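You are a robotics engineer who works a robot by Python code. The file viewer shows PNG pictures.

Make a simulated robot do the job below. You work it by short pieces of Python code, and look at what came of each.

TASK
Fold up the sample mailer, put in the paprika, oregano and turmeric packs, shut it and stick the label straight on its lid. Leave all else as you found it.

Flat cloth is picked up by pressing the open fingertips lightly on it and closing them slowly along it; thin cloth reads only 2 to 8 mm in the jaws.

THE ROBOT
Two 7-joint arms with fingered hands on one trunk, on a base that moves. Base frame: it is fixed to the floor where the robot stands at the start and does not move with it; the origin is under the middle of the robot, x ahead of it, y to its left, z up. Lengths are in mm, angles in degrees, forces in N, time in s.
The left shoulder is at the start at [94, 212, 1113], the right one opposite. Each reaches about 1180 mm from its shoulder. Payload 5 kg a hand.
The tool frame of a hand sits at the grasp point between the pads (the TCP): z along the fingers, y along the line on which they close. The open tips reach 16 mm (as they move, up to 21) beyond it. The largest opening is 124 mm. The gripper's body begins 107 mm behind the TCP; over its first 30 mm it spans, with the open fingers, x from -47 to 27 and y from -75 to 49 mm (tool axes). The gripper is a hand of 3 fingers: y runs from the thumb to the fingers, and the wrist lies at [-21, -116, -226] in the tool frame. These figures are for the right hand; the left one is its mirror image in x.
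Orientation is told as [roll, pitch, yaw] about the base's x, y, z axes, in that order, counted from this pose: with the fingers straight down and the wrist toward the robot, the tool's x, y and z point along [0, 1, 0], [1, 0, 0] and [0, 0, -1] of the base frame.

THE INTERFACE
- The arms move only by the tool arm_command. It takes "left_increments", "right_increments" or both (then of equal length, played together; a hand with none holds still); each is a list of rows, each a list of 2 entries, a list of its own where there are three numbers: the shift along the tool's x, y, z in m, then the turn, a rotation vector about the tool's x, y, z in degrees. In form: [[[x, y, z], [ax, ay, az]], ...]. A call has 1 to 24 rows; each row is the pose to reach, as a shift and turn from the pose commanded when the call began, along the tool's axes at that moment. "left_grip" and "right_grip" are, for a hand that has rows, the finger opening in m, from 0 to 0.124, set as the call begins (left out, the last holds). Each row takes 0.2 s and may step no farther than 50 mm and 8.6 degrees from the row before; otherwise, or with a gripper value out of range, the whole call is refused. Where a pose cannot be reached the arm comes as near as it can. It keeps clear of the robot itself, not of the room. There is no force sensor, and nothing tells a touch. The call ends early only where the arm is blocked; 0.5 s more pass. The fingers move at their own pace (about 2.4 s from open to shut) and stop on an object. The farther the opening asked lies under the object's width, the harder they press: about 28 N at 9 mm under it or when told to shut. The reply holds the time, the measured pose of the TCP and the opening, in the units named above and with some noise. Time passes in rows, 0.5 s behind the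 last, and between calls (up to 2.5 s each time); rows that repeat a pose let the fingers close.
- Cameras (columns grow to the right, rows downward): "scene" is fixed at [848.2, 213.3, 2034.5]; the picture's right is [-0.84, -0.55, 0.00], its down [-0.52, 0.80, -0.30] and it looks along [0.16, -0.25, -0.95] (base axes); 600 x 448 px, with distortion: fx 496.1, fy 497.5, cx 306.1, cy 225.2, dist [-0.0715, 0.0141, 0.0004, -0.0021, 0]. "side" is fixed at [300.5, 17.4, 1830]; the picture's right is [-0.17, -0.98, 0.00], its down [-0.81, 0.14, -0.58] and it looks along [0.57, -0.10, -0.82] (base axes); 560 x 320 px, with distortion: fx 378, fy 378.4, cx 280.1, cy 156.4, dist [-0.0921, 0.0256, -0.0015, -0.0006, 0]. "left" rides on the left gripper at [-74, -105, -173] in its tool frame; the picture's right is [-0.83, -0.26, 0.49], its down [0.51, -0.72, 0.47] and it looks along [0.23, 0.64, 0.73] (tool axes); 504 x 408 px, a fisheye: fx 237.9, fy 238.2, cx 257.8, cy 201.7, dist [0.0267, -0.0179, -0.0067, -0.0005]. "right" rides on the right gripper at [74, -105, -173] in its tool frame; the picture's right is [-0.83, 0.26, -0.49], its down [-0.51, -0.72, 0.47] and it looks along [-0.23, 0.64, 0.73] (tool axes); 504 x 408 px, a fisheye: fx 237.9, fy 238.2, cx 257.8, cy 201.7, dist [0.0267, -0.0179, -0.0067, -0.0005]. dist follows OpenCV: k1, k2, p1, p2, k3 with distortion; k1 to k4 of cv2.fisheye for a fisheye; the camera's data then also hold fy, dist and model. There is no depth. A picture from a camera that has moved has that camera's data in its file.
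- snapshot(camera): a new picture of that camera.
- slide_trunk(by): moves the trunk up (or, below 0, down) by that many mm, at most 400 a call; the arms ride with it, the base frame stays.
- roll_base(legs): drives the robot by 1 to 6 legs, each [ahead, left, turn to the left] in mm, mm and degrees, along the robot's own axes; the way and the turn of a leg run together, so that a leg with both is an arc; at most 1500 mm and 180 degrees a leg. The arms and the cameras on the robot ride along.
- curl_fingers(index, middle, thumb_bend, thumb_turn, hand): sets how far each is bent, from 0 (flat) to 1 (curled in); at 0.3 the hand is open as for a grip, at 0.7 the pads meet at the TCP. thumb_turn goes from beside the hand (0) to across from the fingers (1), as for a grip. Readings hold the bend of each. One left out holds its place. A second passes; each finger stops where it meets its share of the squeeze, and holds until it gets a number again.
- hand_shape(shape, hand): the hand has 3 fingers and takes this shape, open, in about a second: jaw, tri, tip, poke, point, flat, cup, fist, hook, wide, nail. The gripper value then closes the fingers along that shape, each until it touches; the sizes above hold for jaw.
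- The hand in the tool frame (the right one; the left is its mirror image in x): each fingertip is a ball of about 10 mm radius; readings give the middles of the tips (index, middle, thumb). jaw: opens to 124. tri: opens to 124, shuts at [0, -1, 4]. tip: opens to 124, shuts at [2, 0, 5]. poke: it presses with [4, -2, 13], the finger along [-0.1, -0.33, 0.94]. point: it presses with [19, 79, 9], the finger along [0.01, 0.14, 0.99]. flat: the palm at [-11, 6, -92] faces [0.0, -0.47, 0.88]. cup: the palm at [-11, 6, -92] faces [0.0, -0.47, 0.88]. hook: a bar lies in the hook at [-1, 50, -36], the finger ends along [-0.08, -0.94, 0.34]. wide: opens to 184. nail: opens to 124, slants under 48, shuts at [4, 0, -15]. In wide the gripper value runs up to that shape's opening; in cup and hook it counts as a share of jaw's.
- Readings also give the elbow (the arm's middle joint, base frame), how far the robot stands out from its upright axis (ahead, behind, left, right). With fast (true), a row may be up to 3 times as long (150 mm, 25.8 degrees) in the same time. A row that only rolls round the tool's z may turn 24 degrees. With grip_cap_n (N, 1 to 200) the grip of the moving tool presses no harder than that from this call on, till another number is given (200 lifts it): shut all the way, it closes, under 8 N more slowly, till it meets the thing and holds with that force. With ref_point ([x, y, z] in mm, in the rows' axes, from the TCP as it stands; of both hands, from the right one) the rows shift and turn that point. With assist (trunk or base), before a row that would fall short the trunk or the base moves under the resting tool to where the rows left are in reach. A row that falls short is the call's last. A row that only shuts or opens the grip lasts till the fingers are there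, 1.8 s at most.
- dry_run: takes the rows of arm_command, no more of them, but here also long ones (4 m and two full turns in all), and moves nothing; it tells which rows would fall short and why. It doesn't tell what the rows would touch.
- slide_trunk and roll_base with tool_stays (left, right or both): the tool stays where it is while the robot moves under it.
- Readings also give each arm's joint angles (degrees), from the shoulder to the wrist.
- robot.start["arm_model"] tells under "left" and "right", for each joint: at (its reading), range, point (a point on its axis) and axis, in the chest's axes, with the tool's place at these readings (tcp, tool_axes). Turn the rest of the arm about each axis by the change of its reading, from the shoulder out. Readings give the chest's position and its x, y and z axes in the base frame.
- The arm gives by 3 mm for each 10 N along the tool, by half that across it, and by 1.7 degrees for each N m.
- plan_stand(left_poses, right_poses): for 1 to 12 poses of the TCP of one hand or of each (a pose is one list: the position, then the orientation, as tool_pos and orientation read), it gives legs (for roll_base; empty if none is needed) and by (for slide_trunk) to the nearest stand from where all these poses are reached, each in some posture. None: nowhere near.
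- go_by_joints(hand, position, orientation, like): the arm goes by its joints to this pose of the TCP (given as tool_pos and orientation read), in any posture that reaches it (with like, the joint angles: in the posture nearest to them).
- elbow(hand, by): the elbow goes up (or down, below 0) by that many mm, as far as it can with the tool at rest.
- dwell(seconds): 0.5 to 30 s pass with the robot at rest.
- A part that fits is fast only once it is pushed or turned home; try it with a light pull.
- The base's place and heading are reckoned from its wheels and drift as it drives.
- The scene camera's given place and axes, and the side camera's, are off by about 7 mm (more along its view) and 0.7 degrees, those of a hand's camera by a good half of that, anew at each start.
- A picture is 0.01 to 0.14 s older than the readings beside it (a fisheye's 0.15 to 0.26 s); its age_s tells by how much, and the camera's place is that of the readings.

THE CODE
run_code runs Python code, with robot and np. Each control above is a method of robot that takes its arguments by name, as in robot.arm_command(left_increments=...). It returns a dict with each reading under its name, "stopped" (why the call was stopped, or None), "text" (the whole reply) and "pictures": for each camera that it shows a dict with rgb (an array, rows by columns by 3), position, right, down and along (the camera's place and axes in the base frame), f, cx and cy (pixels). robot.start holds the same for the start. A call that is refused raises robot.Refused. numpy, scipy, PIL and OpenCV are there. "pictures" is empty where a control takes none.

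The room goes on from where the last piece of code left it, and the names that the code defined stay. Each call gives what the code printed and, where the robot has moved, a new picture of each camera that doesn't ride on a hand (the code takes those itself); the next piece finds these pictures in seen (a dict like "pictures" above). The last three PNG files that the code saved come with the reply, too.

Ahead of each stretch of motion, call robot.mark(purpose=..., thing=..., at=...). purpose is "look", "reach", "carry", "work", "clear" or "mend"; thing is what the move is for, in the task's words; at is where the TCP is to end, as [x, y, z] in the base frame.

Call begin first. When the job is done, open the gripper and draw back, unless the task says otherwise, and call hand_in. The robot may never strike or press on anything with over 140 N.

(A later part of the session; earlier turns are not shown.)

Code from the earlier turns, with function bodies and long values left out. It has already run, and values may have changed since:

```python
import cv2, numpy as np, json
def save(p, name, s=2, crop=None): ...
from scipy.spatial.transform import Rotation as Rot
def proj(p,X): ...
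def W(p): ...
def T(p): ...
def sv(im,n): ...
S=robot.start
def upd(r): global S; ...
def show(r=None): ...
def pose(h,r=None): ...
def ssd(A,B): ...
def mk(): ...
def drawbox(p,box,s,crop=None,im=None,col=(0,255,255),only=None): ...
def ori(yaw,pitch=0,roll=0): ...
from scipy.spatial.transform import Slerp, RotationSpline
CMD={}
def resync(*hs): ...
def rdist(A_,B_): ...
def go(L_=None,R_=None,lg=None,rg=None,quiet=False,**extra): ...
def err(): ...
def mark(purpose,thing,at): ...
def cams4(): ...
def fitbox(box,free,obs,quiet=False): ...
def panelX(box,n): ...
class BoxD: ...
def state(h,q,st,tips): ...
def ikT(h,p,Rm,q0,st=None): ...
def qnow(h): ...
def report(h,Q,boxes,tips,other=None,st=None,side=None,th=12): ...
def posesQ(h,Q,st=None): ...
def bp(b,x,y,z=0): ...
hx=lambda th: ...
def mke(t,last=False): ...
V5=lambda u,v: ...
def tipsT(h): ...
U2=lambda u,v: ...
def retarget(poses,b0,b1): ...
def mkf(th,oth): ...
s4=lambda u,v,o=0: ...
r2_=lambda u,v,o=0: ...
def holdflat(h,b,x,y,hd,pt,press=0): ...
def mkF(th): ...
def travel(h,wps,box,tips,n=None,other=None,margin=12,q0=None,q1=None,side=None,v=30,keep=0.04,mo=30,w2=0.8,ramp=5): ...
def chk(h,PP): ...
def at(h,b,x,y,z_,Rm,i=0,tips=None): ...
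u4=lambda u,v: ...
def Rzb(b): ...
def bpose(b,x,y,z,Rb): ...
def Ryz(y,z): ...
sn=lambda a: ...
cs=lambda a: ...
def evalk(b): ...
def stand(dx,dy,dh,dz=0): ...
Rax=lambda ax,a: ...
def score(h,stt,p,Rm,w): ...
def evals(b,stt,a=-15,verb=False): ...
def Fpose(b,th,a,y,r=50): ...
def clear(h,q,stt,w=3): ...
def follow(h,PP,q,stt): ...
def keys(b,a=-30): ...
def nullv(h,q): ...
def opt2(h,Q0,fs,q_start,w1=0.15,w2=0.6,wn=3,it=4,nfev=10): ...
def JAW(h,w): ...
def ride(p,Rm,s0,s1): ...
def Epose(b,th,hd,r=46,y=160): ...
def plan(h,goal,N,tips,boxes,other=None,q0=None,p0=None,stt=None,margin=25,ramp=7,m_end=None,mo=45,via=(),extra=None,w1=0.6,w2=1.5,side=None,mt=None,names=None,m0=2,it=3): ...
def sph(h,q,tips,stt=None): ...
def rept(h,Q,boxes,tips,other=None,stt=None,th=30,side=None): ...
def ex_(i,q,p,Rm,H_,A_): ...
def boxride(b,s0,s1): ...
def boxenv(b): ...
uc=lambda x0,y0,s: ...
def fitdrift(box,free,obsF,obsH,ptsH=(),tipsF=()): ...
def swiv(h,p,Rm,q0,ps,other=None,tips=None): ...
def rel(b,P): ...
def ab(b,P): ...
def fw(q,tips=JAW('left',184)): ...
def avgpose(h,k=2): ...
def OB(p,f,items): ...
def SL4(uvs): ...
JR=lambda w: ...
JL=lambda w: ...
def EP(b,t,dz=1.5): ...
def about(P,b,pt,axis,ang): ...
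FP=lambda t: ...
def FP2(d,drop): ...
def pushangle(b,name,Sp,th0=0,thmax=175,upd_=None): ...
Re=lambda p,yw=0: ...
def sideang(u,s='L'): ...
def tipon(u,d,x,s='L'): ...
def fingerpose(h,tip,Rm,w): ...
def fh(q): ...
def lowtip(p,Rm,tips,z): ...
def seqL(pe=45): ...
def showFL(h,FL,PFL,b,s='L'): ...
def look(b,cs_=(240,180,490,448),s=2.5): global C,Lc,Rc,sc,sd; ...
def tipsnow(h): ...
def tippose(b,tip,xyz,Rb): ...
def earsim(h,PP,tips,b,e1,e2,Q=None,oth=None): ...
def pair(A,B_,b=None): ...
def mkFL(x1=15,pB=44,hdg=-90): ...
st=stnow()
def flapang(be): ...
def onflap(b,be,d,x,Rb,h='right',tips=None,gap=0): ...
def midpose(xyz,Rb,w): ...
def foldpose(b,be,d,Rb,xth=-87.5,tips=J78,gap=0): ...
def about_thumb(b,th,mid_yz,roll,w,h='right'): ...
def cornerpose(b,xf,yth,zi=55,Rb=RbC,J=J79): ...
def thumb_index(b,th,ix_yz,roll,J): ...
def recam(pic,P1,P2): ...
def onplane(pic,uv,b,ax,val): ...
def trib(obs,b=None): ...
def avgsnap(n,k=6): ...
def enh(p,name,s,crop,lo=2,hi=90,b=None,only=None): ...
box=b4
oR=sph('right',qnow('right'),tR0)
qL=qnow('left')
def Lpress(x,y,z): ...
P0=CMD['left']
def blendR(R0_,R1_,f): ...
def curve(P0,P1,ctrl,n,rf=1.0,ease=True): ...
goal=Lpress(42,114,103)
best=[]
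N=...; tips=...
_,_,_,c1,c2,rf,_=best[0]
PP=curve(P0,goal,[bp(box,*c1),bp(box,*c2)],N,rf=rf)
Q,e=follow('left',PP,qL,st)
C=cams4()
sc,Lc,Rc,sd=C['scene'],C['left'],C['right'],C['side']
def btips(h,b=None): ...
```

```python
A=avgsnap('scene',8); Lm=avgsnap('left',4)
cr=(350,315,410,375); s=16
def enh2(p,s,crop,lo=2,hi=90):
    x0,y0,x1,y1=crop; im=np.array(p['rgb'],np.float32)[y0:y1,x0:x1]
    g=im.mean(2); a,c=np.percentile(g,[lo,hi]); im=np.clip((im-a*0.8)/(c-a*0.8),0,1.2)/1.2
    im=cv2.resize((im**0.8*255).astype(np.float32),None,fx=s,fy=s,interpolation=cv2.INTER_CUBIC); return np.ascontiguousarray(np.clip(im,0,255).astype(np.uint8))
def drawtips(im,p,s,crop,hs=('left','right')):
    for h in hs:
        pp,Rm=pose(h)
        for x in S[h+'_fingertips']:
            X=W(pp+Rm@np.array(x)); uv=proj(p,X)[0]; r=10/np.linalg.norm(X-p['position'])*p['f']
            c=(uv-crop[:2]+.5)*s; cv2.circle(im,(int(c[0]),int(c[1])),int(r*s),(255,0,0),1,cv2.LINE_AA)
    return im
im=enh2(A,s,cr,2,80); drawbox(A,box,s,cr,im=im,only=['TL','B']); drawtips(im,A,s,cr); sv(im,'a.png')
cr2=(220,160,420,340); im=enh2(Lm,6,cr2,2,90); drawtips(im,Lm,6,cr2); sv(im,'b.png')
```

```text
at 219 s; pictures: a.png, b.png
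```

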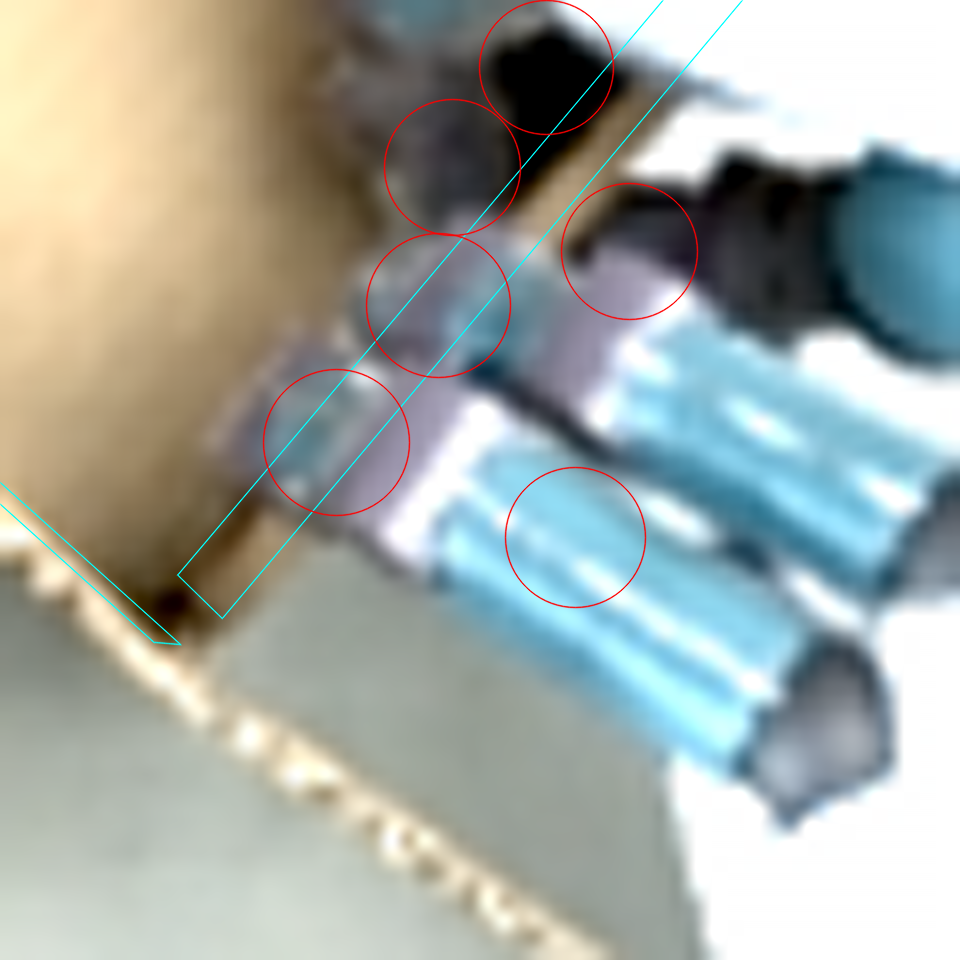

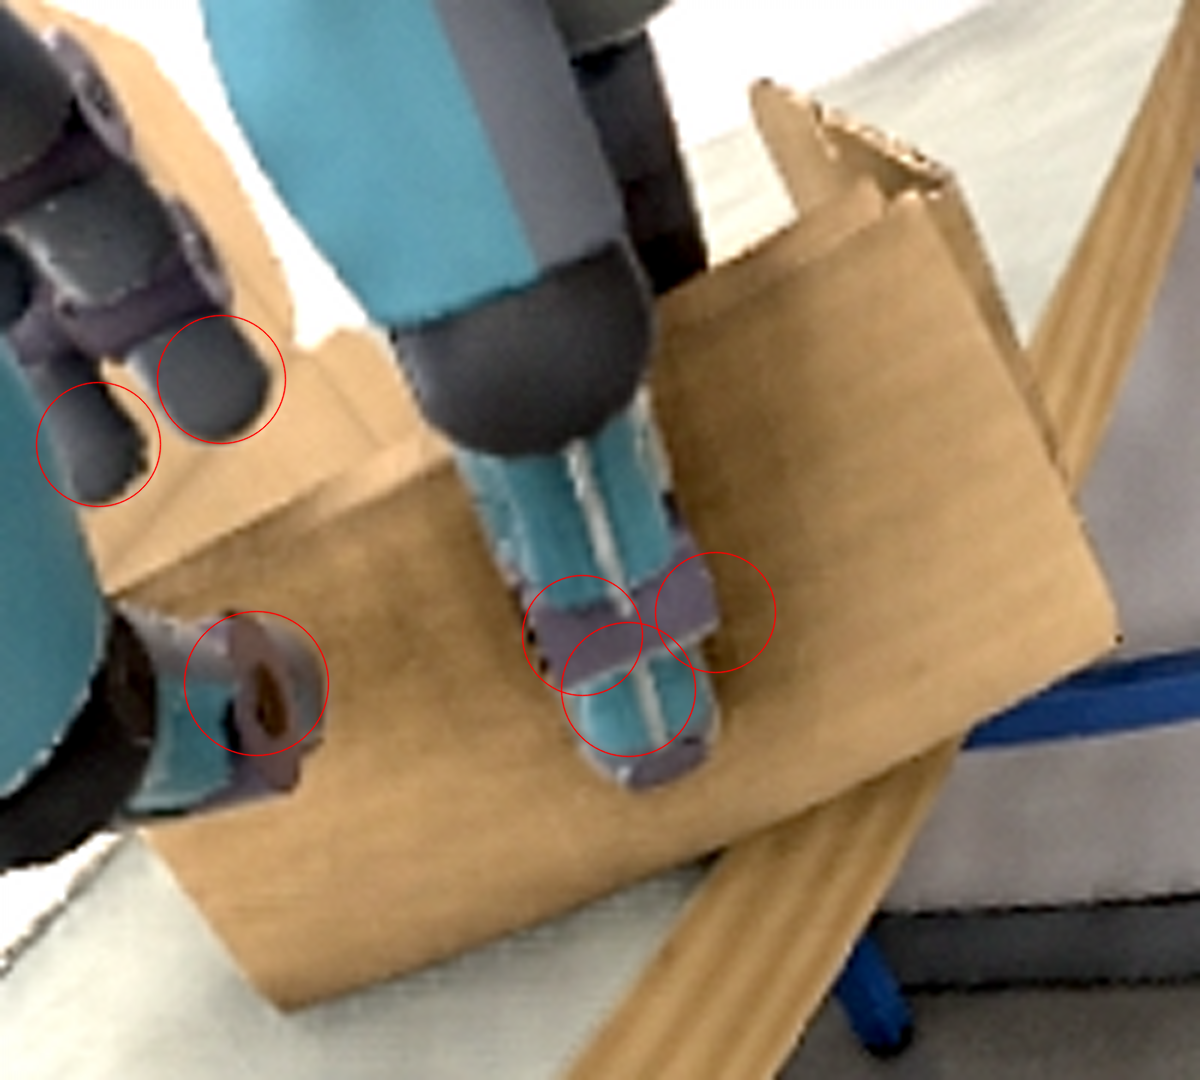

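```python
L0=Lm
P0=CMD['left']; Rz=Rzb(box)
def sh(P,dx=0,dy=0,dz=0,b=None): return (P[0]+Rzb(b or box)@np.array([dx,dy,dz],float),P[1])
PP=[sh(P0,0,1.5,-6),sh(P0,0,2,-11),sh(P0,0,2,-15),sh(P0,0,2,-19),sh(P0,0,2,-22)]
mark('work','press the side wall top down so the tabs enter the slots',PP[-1][0])
go(PP,None,grip_cap_n=200)
print(btips('left'),btips('right'))
Lm=avgsnap('left',4); A=avgsnap('scene',6)
im=enh2(Lm,6,cr2,2,90); drawtips(im,Lm,6,cr2); sv(im,'b.png')
im=enh2(A,s,cr,2,80); drawbox(A,box,s,cr,im=im,only=['TL','B']); drawtips(im,A,s,cr); sv(im,'a.png')
```

```text
t 220.9 stopped: None base [-22.6, -51.3, -0.2]
left T [-225.   453.1   71.5] [  0.4 -48.7 -53.1] w 32.6 wide q [ 56  44 -63 110 -34 -53  88] elb [-264. 1093.  164.]
right T [-259.3  422.5   35.9] [ 16.3  -0.2 -53.9] w 15.0 jaw q [ 79  25 -73  95  30 -69  80] elb [-826.  375.  230.]
  left meas-cmd [ 0.4 -0.9  4.3] [-0.4 -0.6 -0.1] tips [[-9, 27, 5], [16, 27, 5], [0, -26, 3]]
  right meas-cmd [-2.2  1.4  1.3] [ 0.  -0.4 -0.1] tips [[7, 24, 4], [-16, 22, 4], [1, -3, 2]]
[[ 28.7 114.4  88.1]
 [ 52.9 116.5  88.2]
 [ 34.9 151.8  50.3]] [[ -0.5 106.6  34.6]
 [-22.9 107.9  27.1]
 [ -8.2 133.2  34.4]]
at 221 s; pictures: scene, side, b.png, a.png
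```

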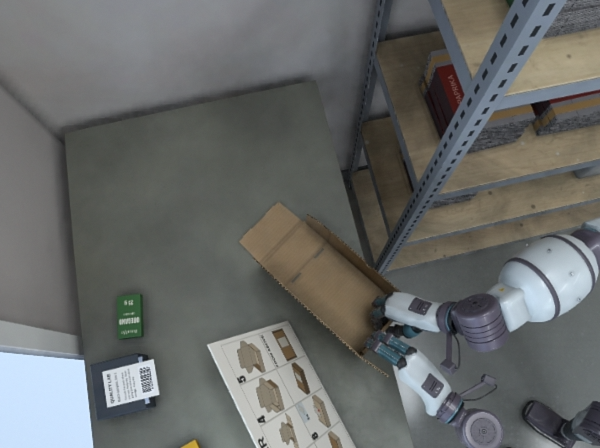

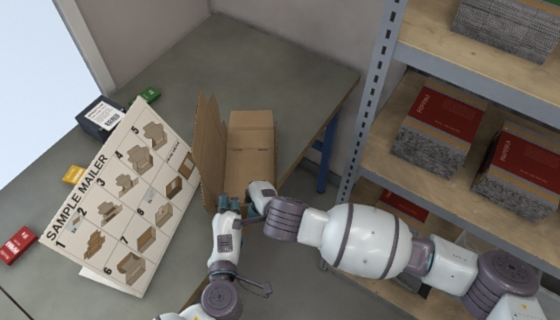

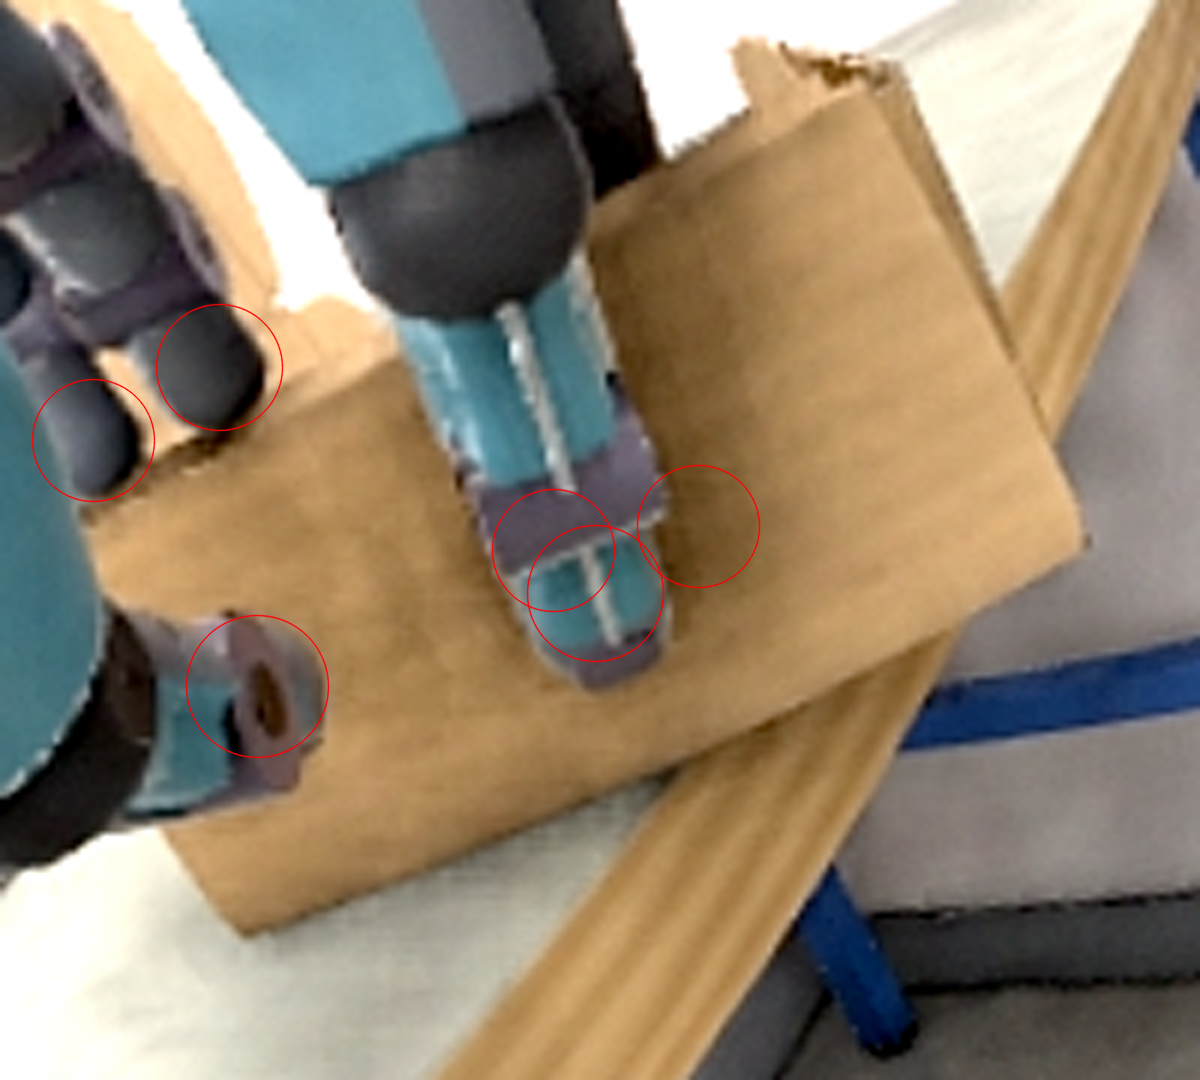

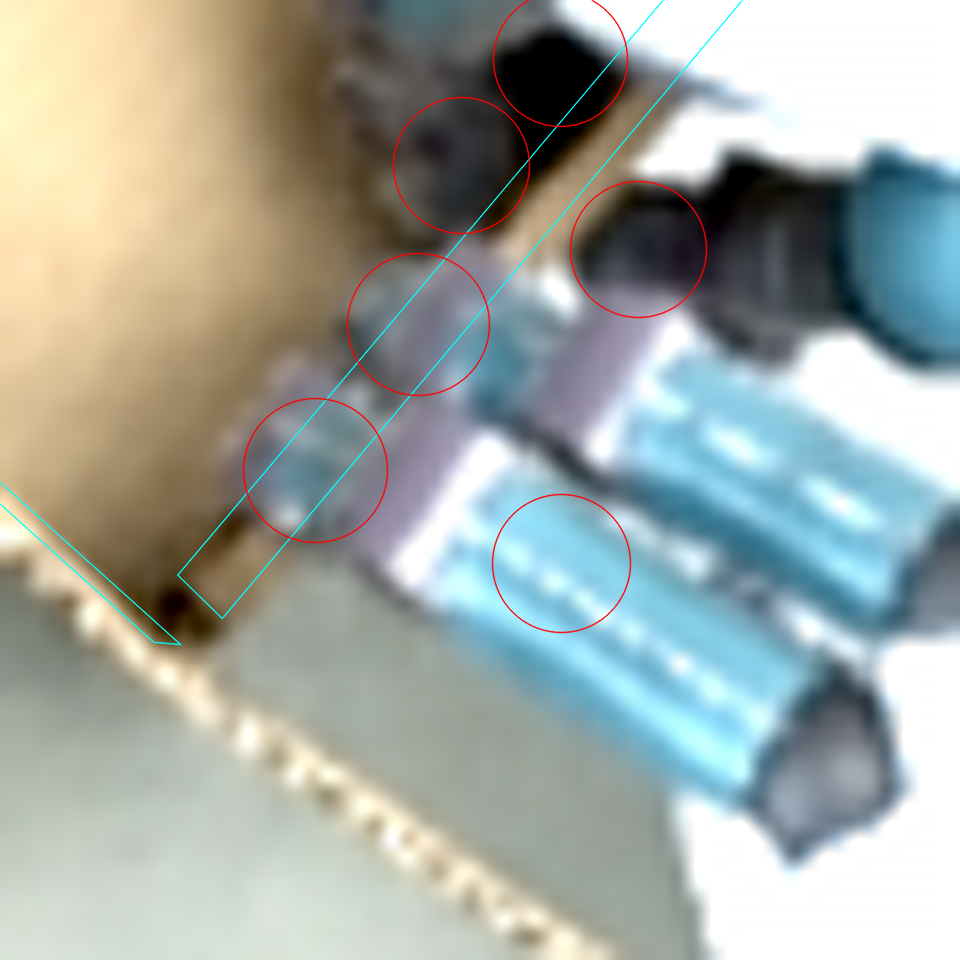

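```python
f=uc(220,160,6)
obs=OB(Lm,f,[('base',(77,121,-1.2),(243,937)),('base',(-77,121,-1.2),(1085,545)),('SL',(-77,197,-1.2),(868,90))])+OB(L0,f,[('base',(77,121,-1.2),(283,1011)),('base',(-77,121,-1.2),(1118,642)),('SL',(-77,197,-1.2),(922,196))])
obs+=OB(A,uc(350,315,16),[('TL',(75,201.5,-1.2),(215,608)),('TL',(-5,201.5,-1.2),(625,140))])
b5=fitbox(box,['x','y','yaw','SL','z'],obs)
c3=(330,155,385,205)
Lm=avgsnap('left',10)
im=enh2(Lm,20,c3,2,70); sv(im,'a.png')
drawbox(Lm,dict(b5,TL=90,IL=90),20,c3,im=im,only=['TL','SL','F','eFL']); drawbox(Lm,dict(b5,TL=68),20,c3,im=im,only=['TL'],col=(255,0,255)); sv(im,'b.png')
c4=(340,172,395,222); im=enh2(L0,20,c4,2,70); drawbox(L0,dict(b5,TL=90,IL=90),20,c4,im=im,only=['TL','SL','F']); drawbox(L0,dict(b5,TL=68),20,c4,im=im,only=['TL'],col=(255,0,255)); sv(im,'c.png')
print(rel(box,(T(np.array(Lm['position'])),np.eye(3)))[0])
```

```text
{'c': (-180.7, 319.9), 'yaw': 32.6, 'B': 86.0, 'lid': -3.2, 'F': 86.0, 'dL': 10.3, 'eBL': 90.0, 'eFL': 90.0, 'z': 0.1, 'SL': 87.8, 'TL': 68.0, 'IL': 112.0} res [[0.6, -0.2], [0.6, -0.4], [-0.8, -0.9], [0.4, 0.2], [0.5, -0.1], [-0.3, 0.9], [-0.1, 0.8], [-1.8, 2.5]]
[-47.222677   324.72185527 104.24068906]
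at 221 s; pictures: a.png, b.png, c.png
```

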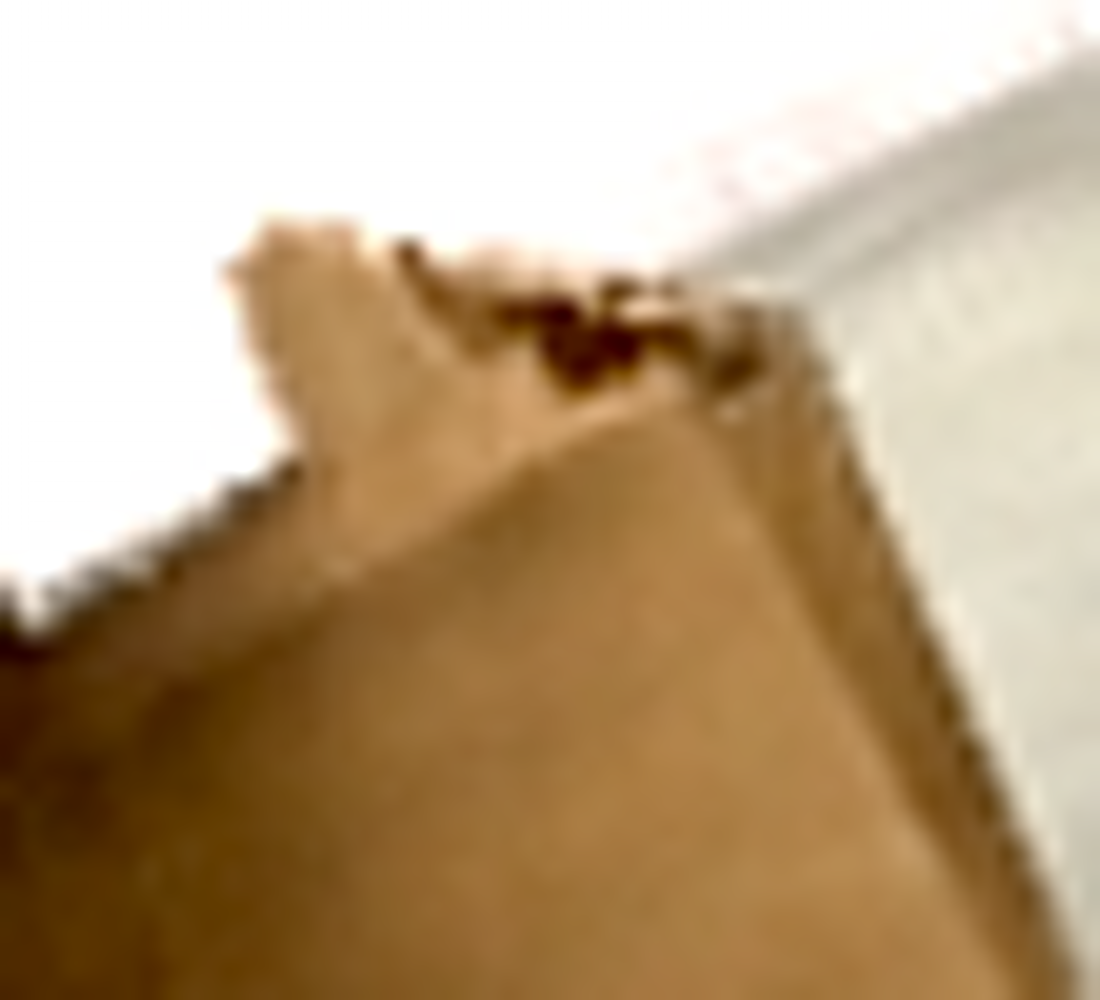

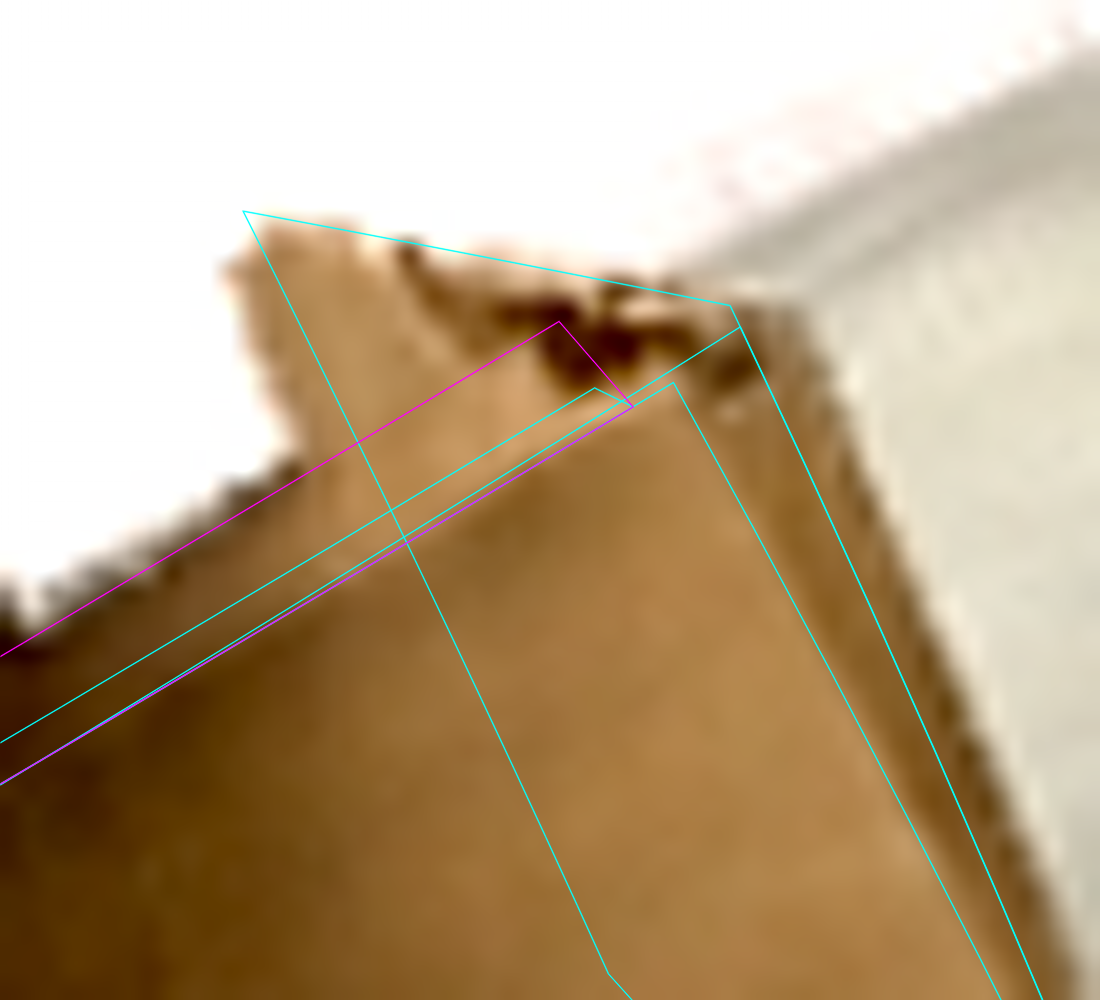

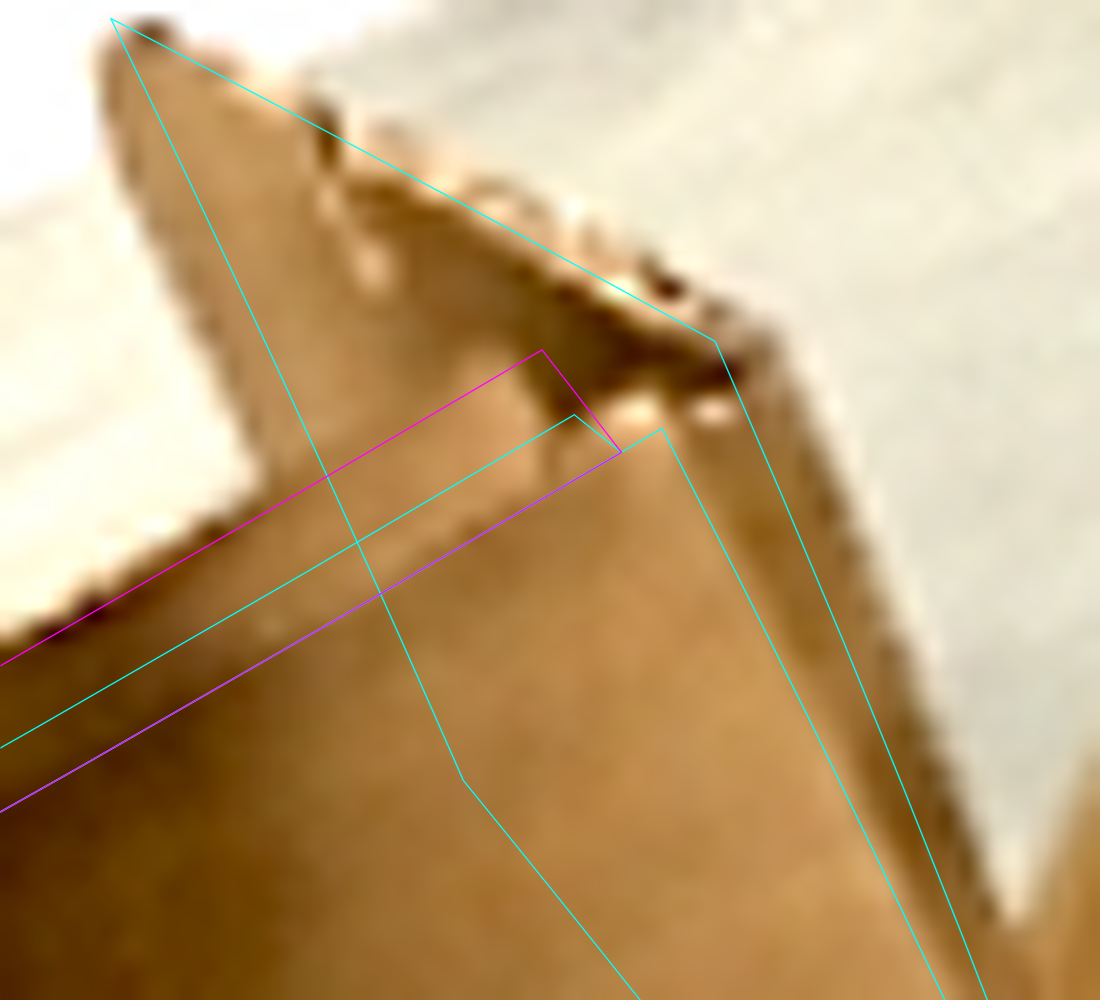

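```python
box=dict(b5,z=1.0); print(S['right_bend'],S['right_fingertips'])
Ppress=CMD['left']
PP=[sh(Ppress,0,0,5),sh(Ppress,0,0,10)]
mark('mend','inner flap tabs that missed their slots',PP[-1][0])
go(PP,None,quiet=True)
bi,bm=S['right_bend'][:2]
r=upd(robot.curl_fingers(index=round(bi-0.045,3),middle=round(bm-0.05,3),hand='right')); show(); print(S['right_bend'],S['right_fingertips'])
print(btips('left'),btips('right'))
Lm=avgsnap('left',6); A=avgsnap('scene',6)
im=enh2(Lm,6,cr2,2,90); drawbox(Lm,box,6,cr2,im=im,only=['TL','SL']); drawtips(im,Lm,6,cr2); sv(im,'b.png')
im=enh2(A,s,cr,2,80); drawbox(A,box,s,cr,im=im,only=['TL','B']); drawtips(im,A,s,cr); sv(im,'a.png')
```

```text
[0.62, 0.63, 0.72, 1.0] [[7.3, 23.9, 3.6], [-16.2, 21.5, 4.5], [1.1, -3.0, 1.9]]
t 222.9 stopped: None base [-22.6, -51.3, -0.2]
left T [-224.3  453.1   76.5] [  0.2 -48.  -53.1] w 31.2 wide q [ 57  44 -63 111 -33 -53  87] elb [-258. 1095.  166.]
right T [-258.8  421.8   37.5] [ 16.3  -0.2 -53.9] w 20.8 fingers q [ 80  25 -73  95  30 -69  80] elb [-828.  373.  231.]
[0.58, 0.58, 0.73, 1.0] [[7.4, 30.2, 4.1], [-14.9, 29.5, 3.0], [0.5, -4.9, 2.8]]
[[ 28.  114.8  91.7]
 [ 51.8 116.6  91.6]
 [ 33.8 151.   55.4]] [[ -0.8  98.2  35.7]
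 [-22.6  97.6  30.5]
 [-10.  132.8  34.9]]
at 223 s; pictures: scene, side, b.png, a.png
```

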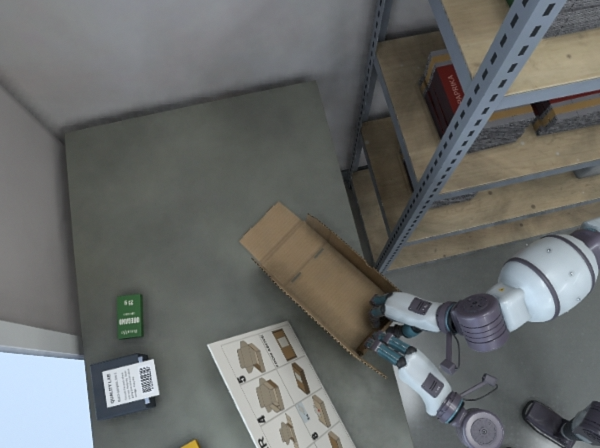

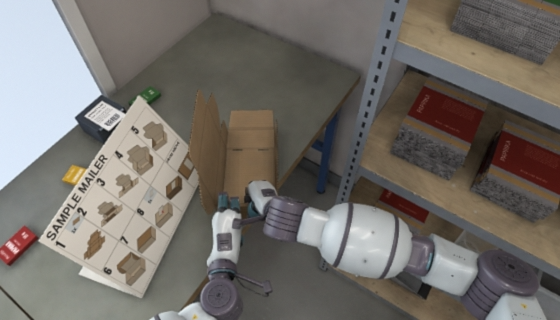

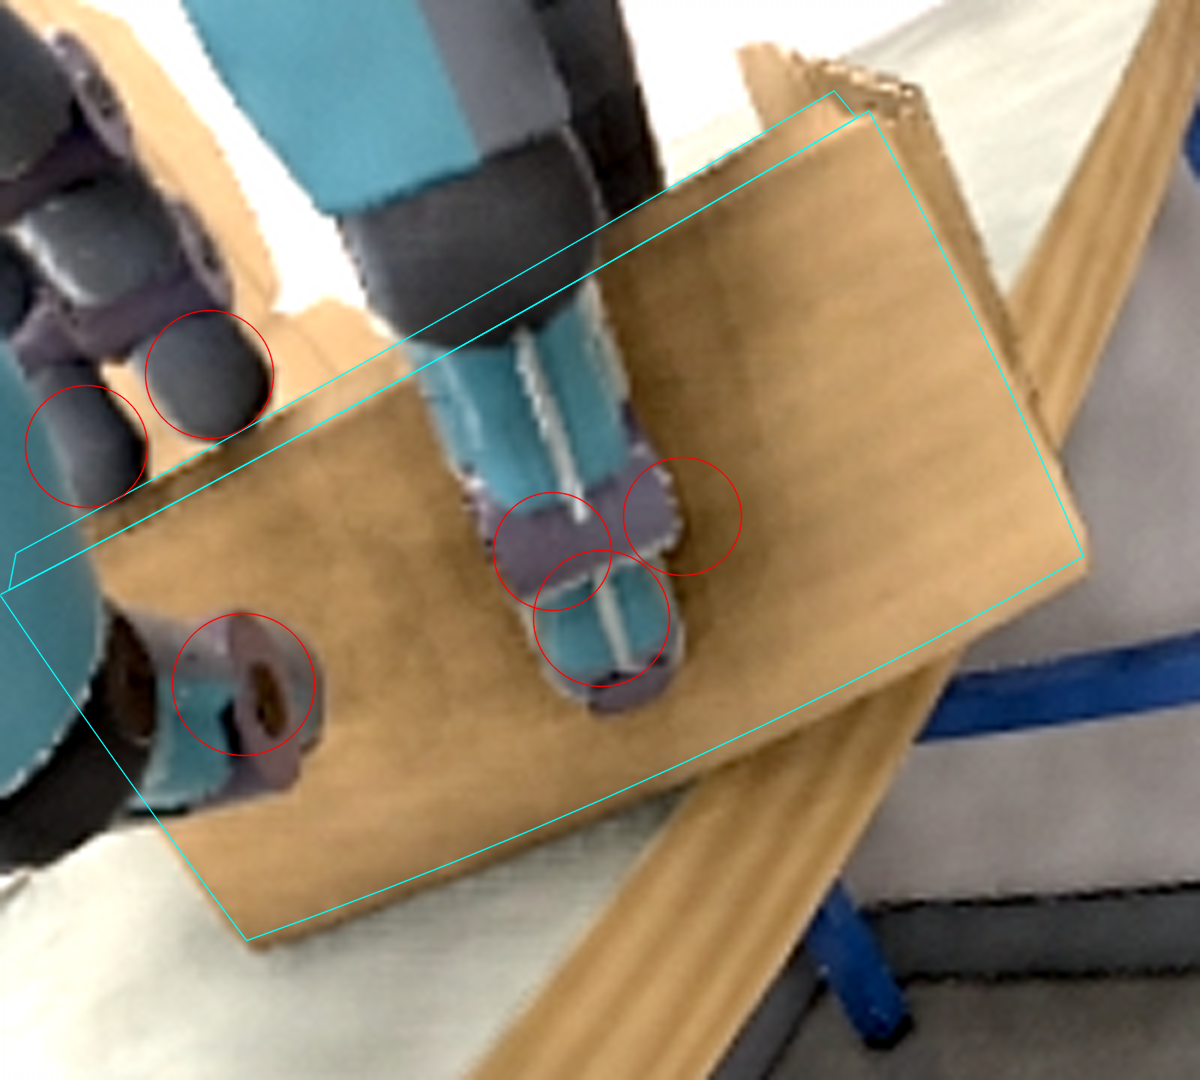

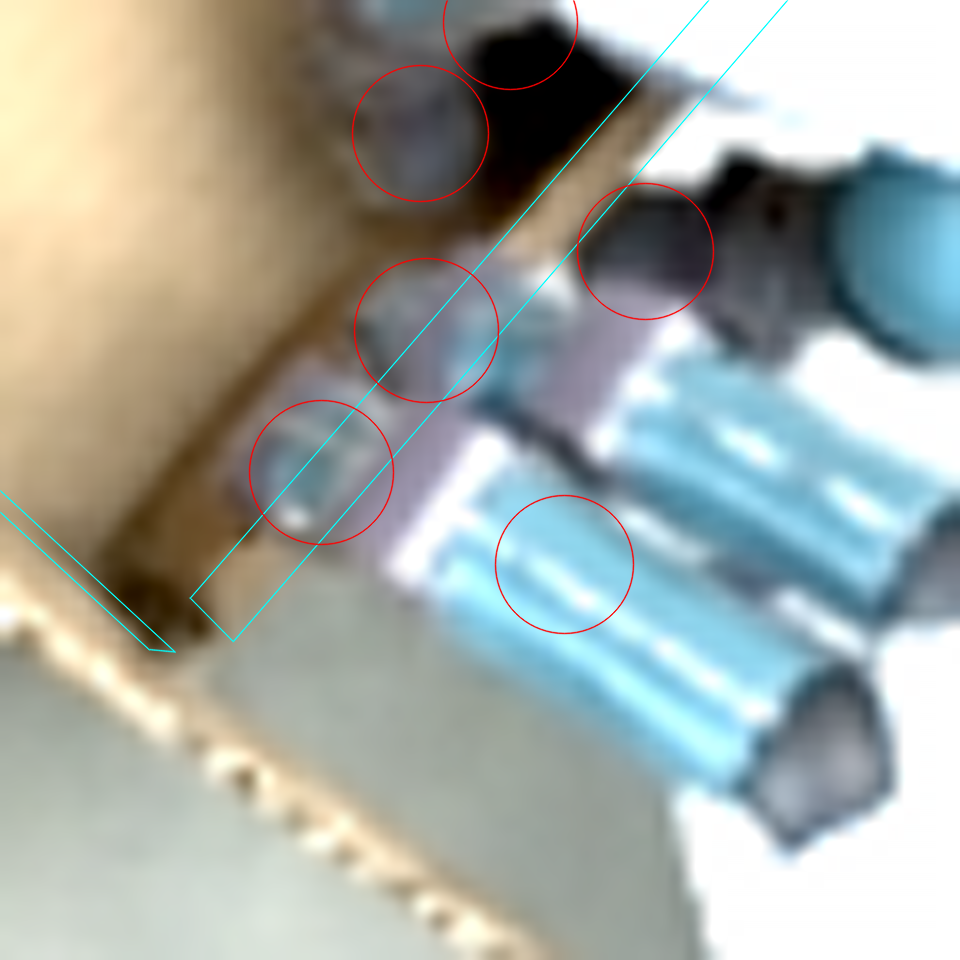

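```python
from scipy.ndimage import map_coordinates
def rectp(p,b,n,xs,ys,z=1.2):
    X,Y=np.meshgrid(xs,ys); Rm,t=panelX(b,n); P=np.c_[X.ravel(),Y.ravel(),np.full(X.size,z)]@Rm.T+t
    uv=proj(p,W(P)); im=np.stack([map_coordinates(np.array(p['rgb'],float)[...,k],[uv[:,1],uv[:,0]],order=3,mode='nearest') for k in range(3)],-1)
    return im.reshape(*X.shape,3)
A=avgsnap('scene',24); A2=avgsnap('side',24); R_m=avgsnap('right',12)
xs=np.arange(-95,95,.25); ys=np.arange(-300,-90,.25)
def nrm(im,lo=1,hi=99):
    a,c=np.percentile(im,[lo,hi]); return np.ascontiguousarray(np.clip((im-a)/(c-a)*255,0,255).astype(np.uint8))
ims=[]
for p in (A,A2,R_m):
    im=nrm(rectp(p,box,'base',xs,ys))
    for y in (-120,-197,-206,-280): cv2.line(im,(0,int((y+300)*4)),(40,int((y+300)*4)),(0,255,255),1); cv2.line(im,(370,int((y+300)*4)),(390,int((y+300)*4)),(0,255,255),1)
    ims.append(im)
sv(ims[0],'a.png'); sv(ims[1],'b.png'); sv(ims[2],'c.png')
```

```text
at 223 s; pictures: a.png, b.png, c.png
```

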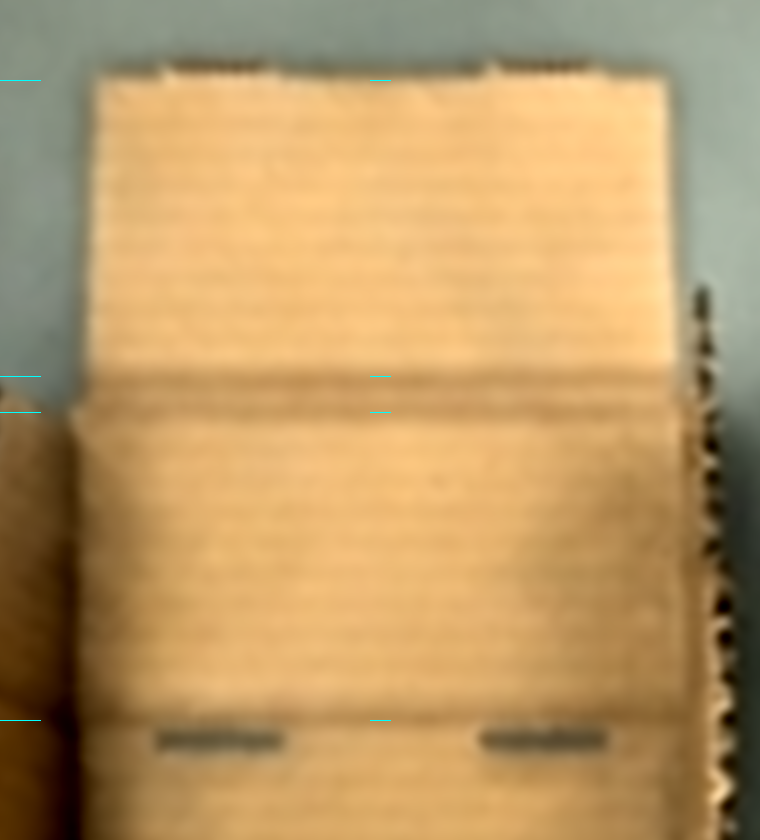

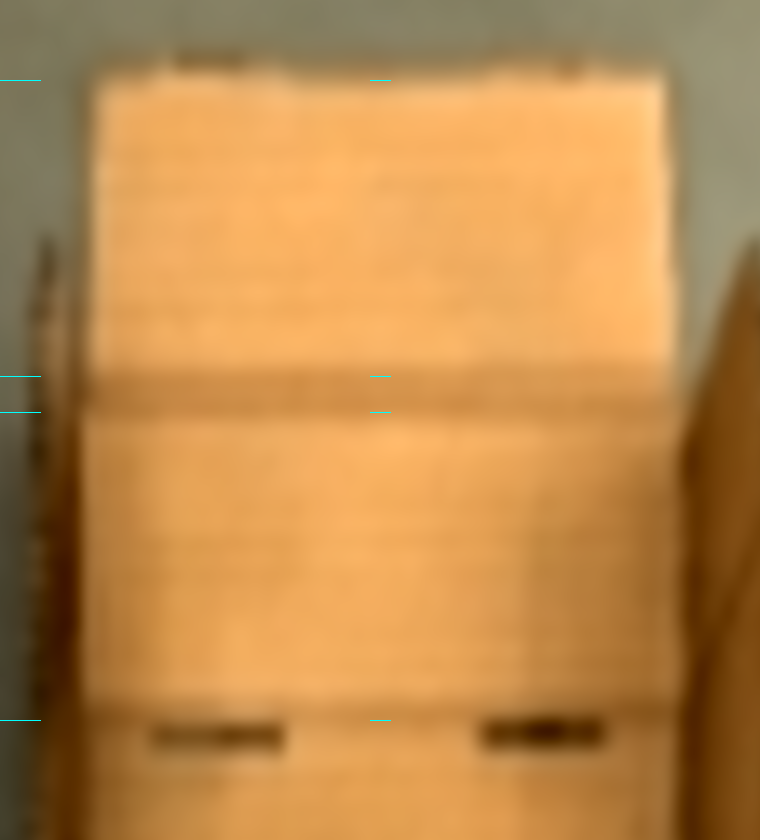

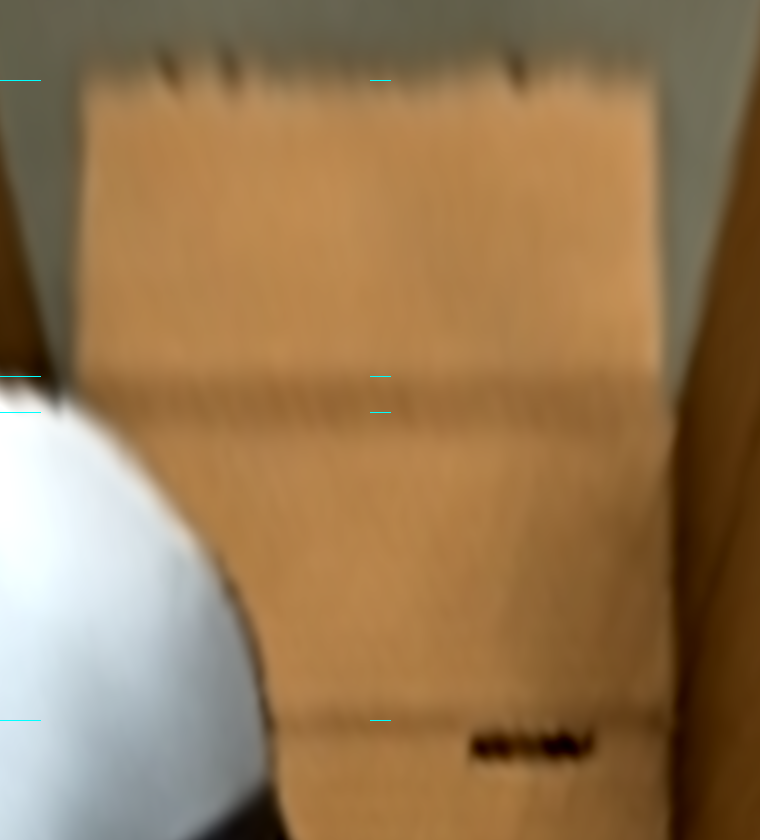

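```python
resync('right')
P0=CMD['left']
PP=[sh(P0,0,1,-4),sh(P0,0,1.5,-8.5)]
mark('work','inner flap tabs into their slots',PP[-1][0])
go(PP,[CMD['right']]*2,grip_cap_n=200)
print(btips('left'),btips('right'))
L1=avgsnap('left',6)
r=upd(robot.curl_fingers(index=0.74,middle=0.74,hand='right')); show(); err(); print(S['right_bend'])
print(btips('left'),btips('right'))
Lm=avgsnap('left',6); A=avgsnap('scene',6)
im=enh2(L1,6,cr2,2,90); drawbox(L1,box,6,cr2,im=im,only=['TL','SL']); drawtips(im,L1,6,cr2,hs=()); sv(im,'c.png')
im=enh2(Lm,6,cr2,2,90); drawbox(Lm,box,6,cr2,im=im,only=['TL','SL']); drawtips(im,Lm,6,cr2); sv(im,'b.png')
im=enh2(A,s,cr,2,80); drawbox(A,box,s,cr,im=im,only=['TL','B']); drawtips(im,A,s,cr); sv(im,'a.png')
```

```text
t 223.8 stopped: None base [-22.6, -51.3, -0.2]
left T [-226.1  454.9   71.5] [  0.3 -48.5 -53.1] w 32.1 wide q [ 56  44 -63 111 -34 -53  87] elb [-265. 1095.  164.]
right T [-259.4  420.9   37.1] [ 16.3  -0.2 -54. ] w 19.6 fingers q [ 80  25 -73  95  30 -69  80] elb [-831.  372.  234.]
  left meas-cmd [ 0.1 -0.3  2.8] [-0.3 -0.5 -0.2] tips [[-9, 29, 6], [15, 28, 5], [0, -26, 3]]
  right meas-cmd [-0.6 -0.8 -0.4] [ 0.  -0.  -0.1] tips [[9, 29, 5], [-16, 30, 4], [1, -4, 4]]
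[[ 27.4 113.9  89.1]
 [ 51.3 116.8  89.2]
 [ 33.3 153.3  50.3]] [[ -0.2  98.9  35.2]
 [-24.1  96.3  29.2]
 [-10.2 131.7  33.9]]
t 225.4 stopped: None base [-22.6, -51.3, -0.2]
left T [-225.   455.4   73.3] [  0.4 -48.7 -53.2] w 30.2 wide q [ 56  44 -62 111 -34 -53  87] elb [-265. 1095.  164.]
right T [-259.2  420.9   37.1] [ 16.3  -0.3 -53.7] w 17.3 fingers q [ 80  25 -73  95  30 -69  80] elb [-828.  373.  228.]
  left meas-cmd [1.1 0.2 4.6] [-0.4 -0.6 -0.2] tips [[-9, 24, 5], [16, 25, 6], [0, -26, 3]]
  right meas-cmd [-0.4 -0.9 -0.4] [-0.1 -0.1  0.2] tips [[10, 21, 6], [-15, 12, 0], [0, -10, 4]]
[0.63, 0.71, 0.71, 1.0]
[[ 28.2 118.   87.8]
 [ 52.7 118.6  88.7]
 [ 34.5 153.1  52.1]] [[  0.6 107.3  34.6]
 [-25.5 114.5  33.2]
 [-10.8 137.5  33.3]]
at 225 s; pictures: scene, side, c.png, b.png, a.png
```

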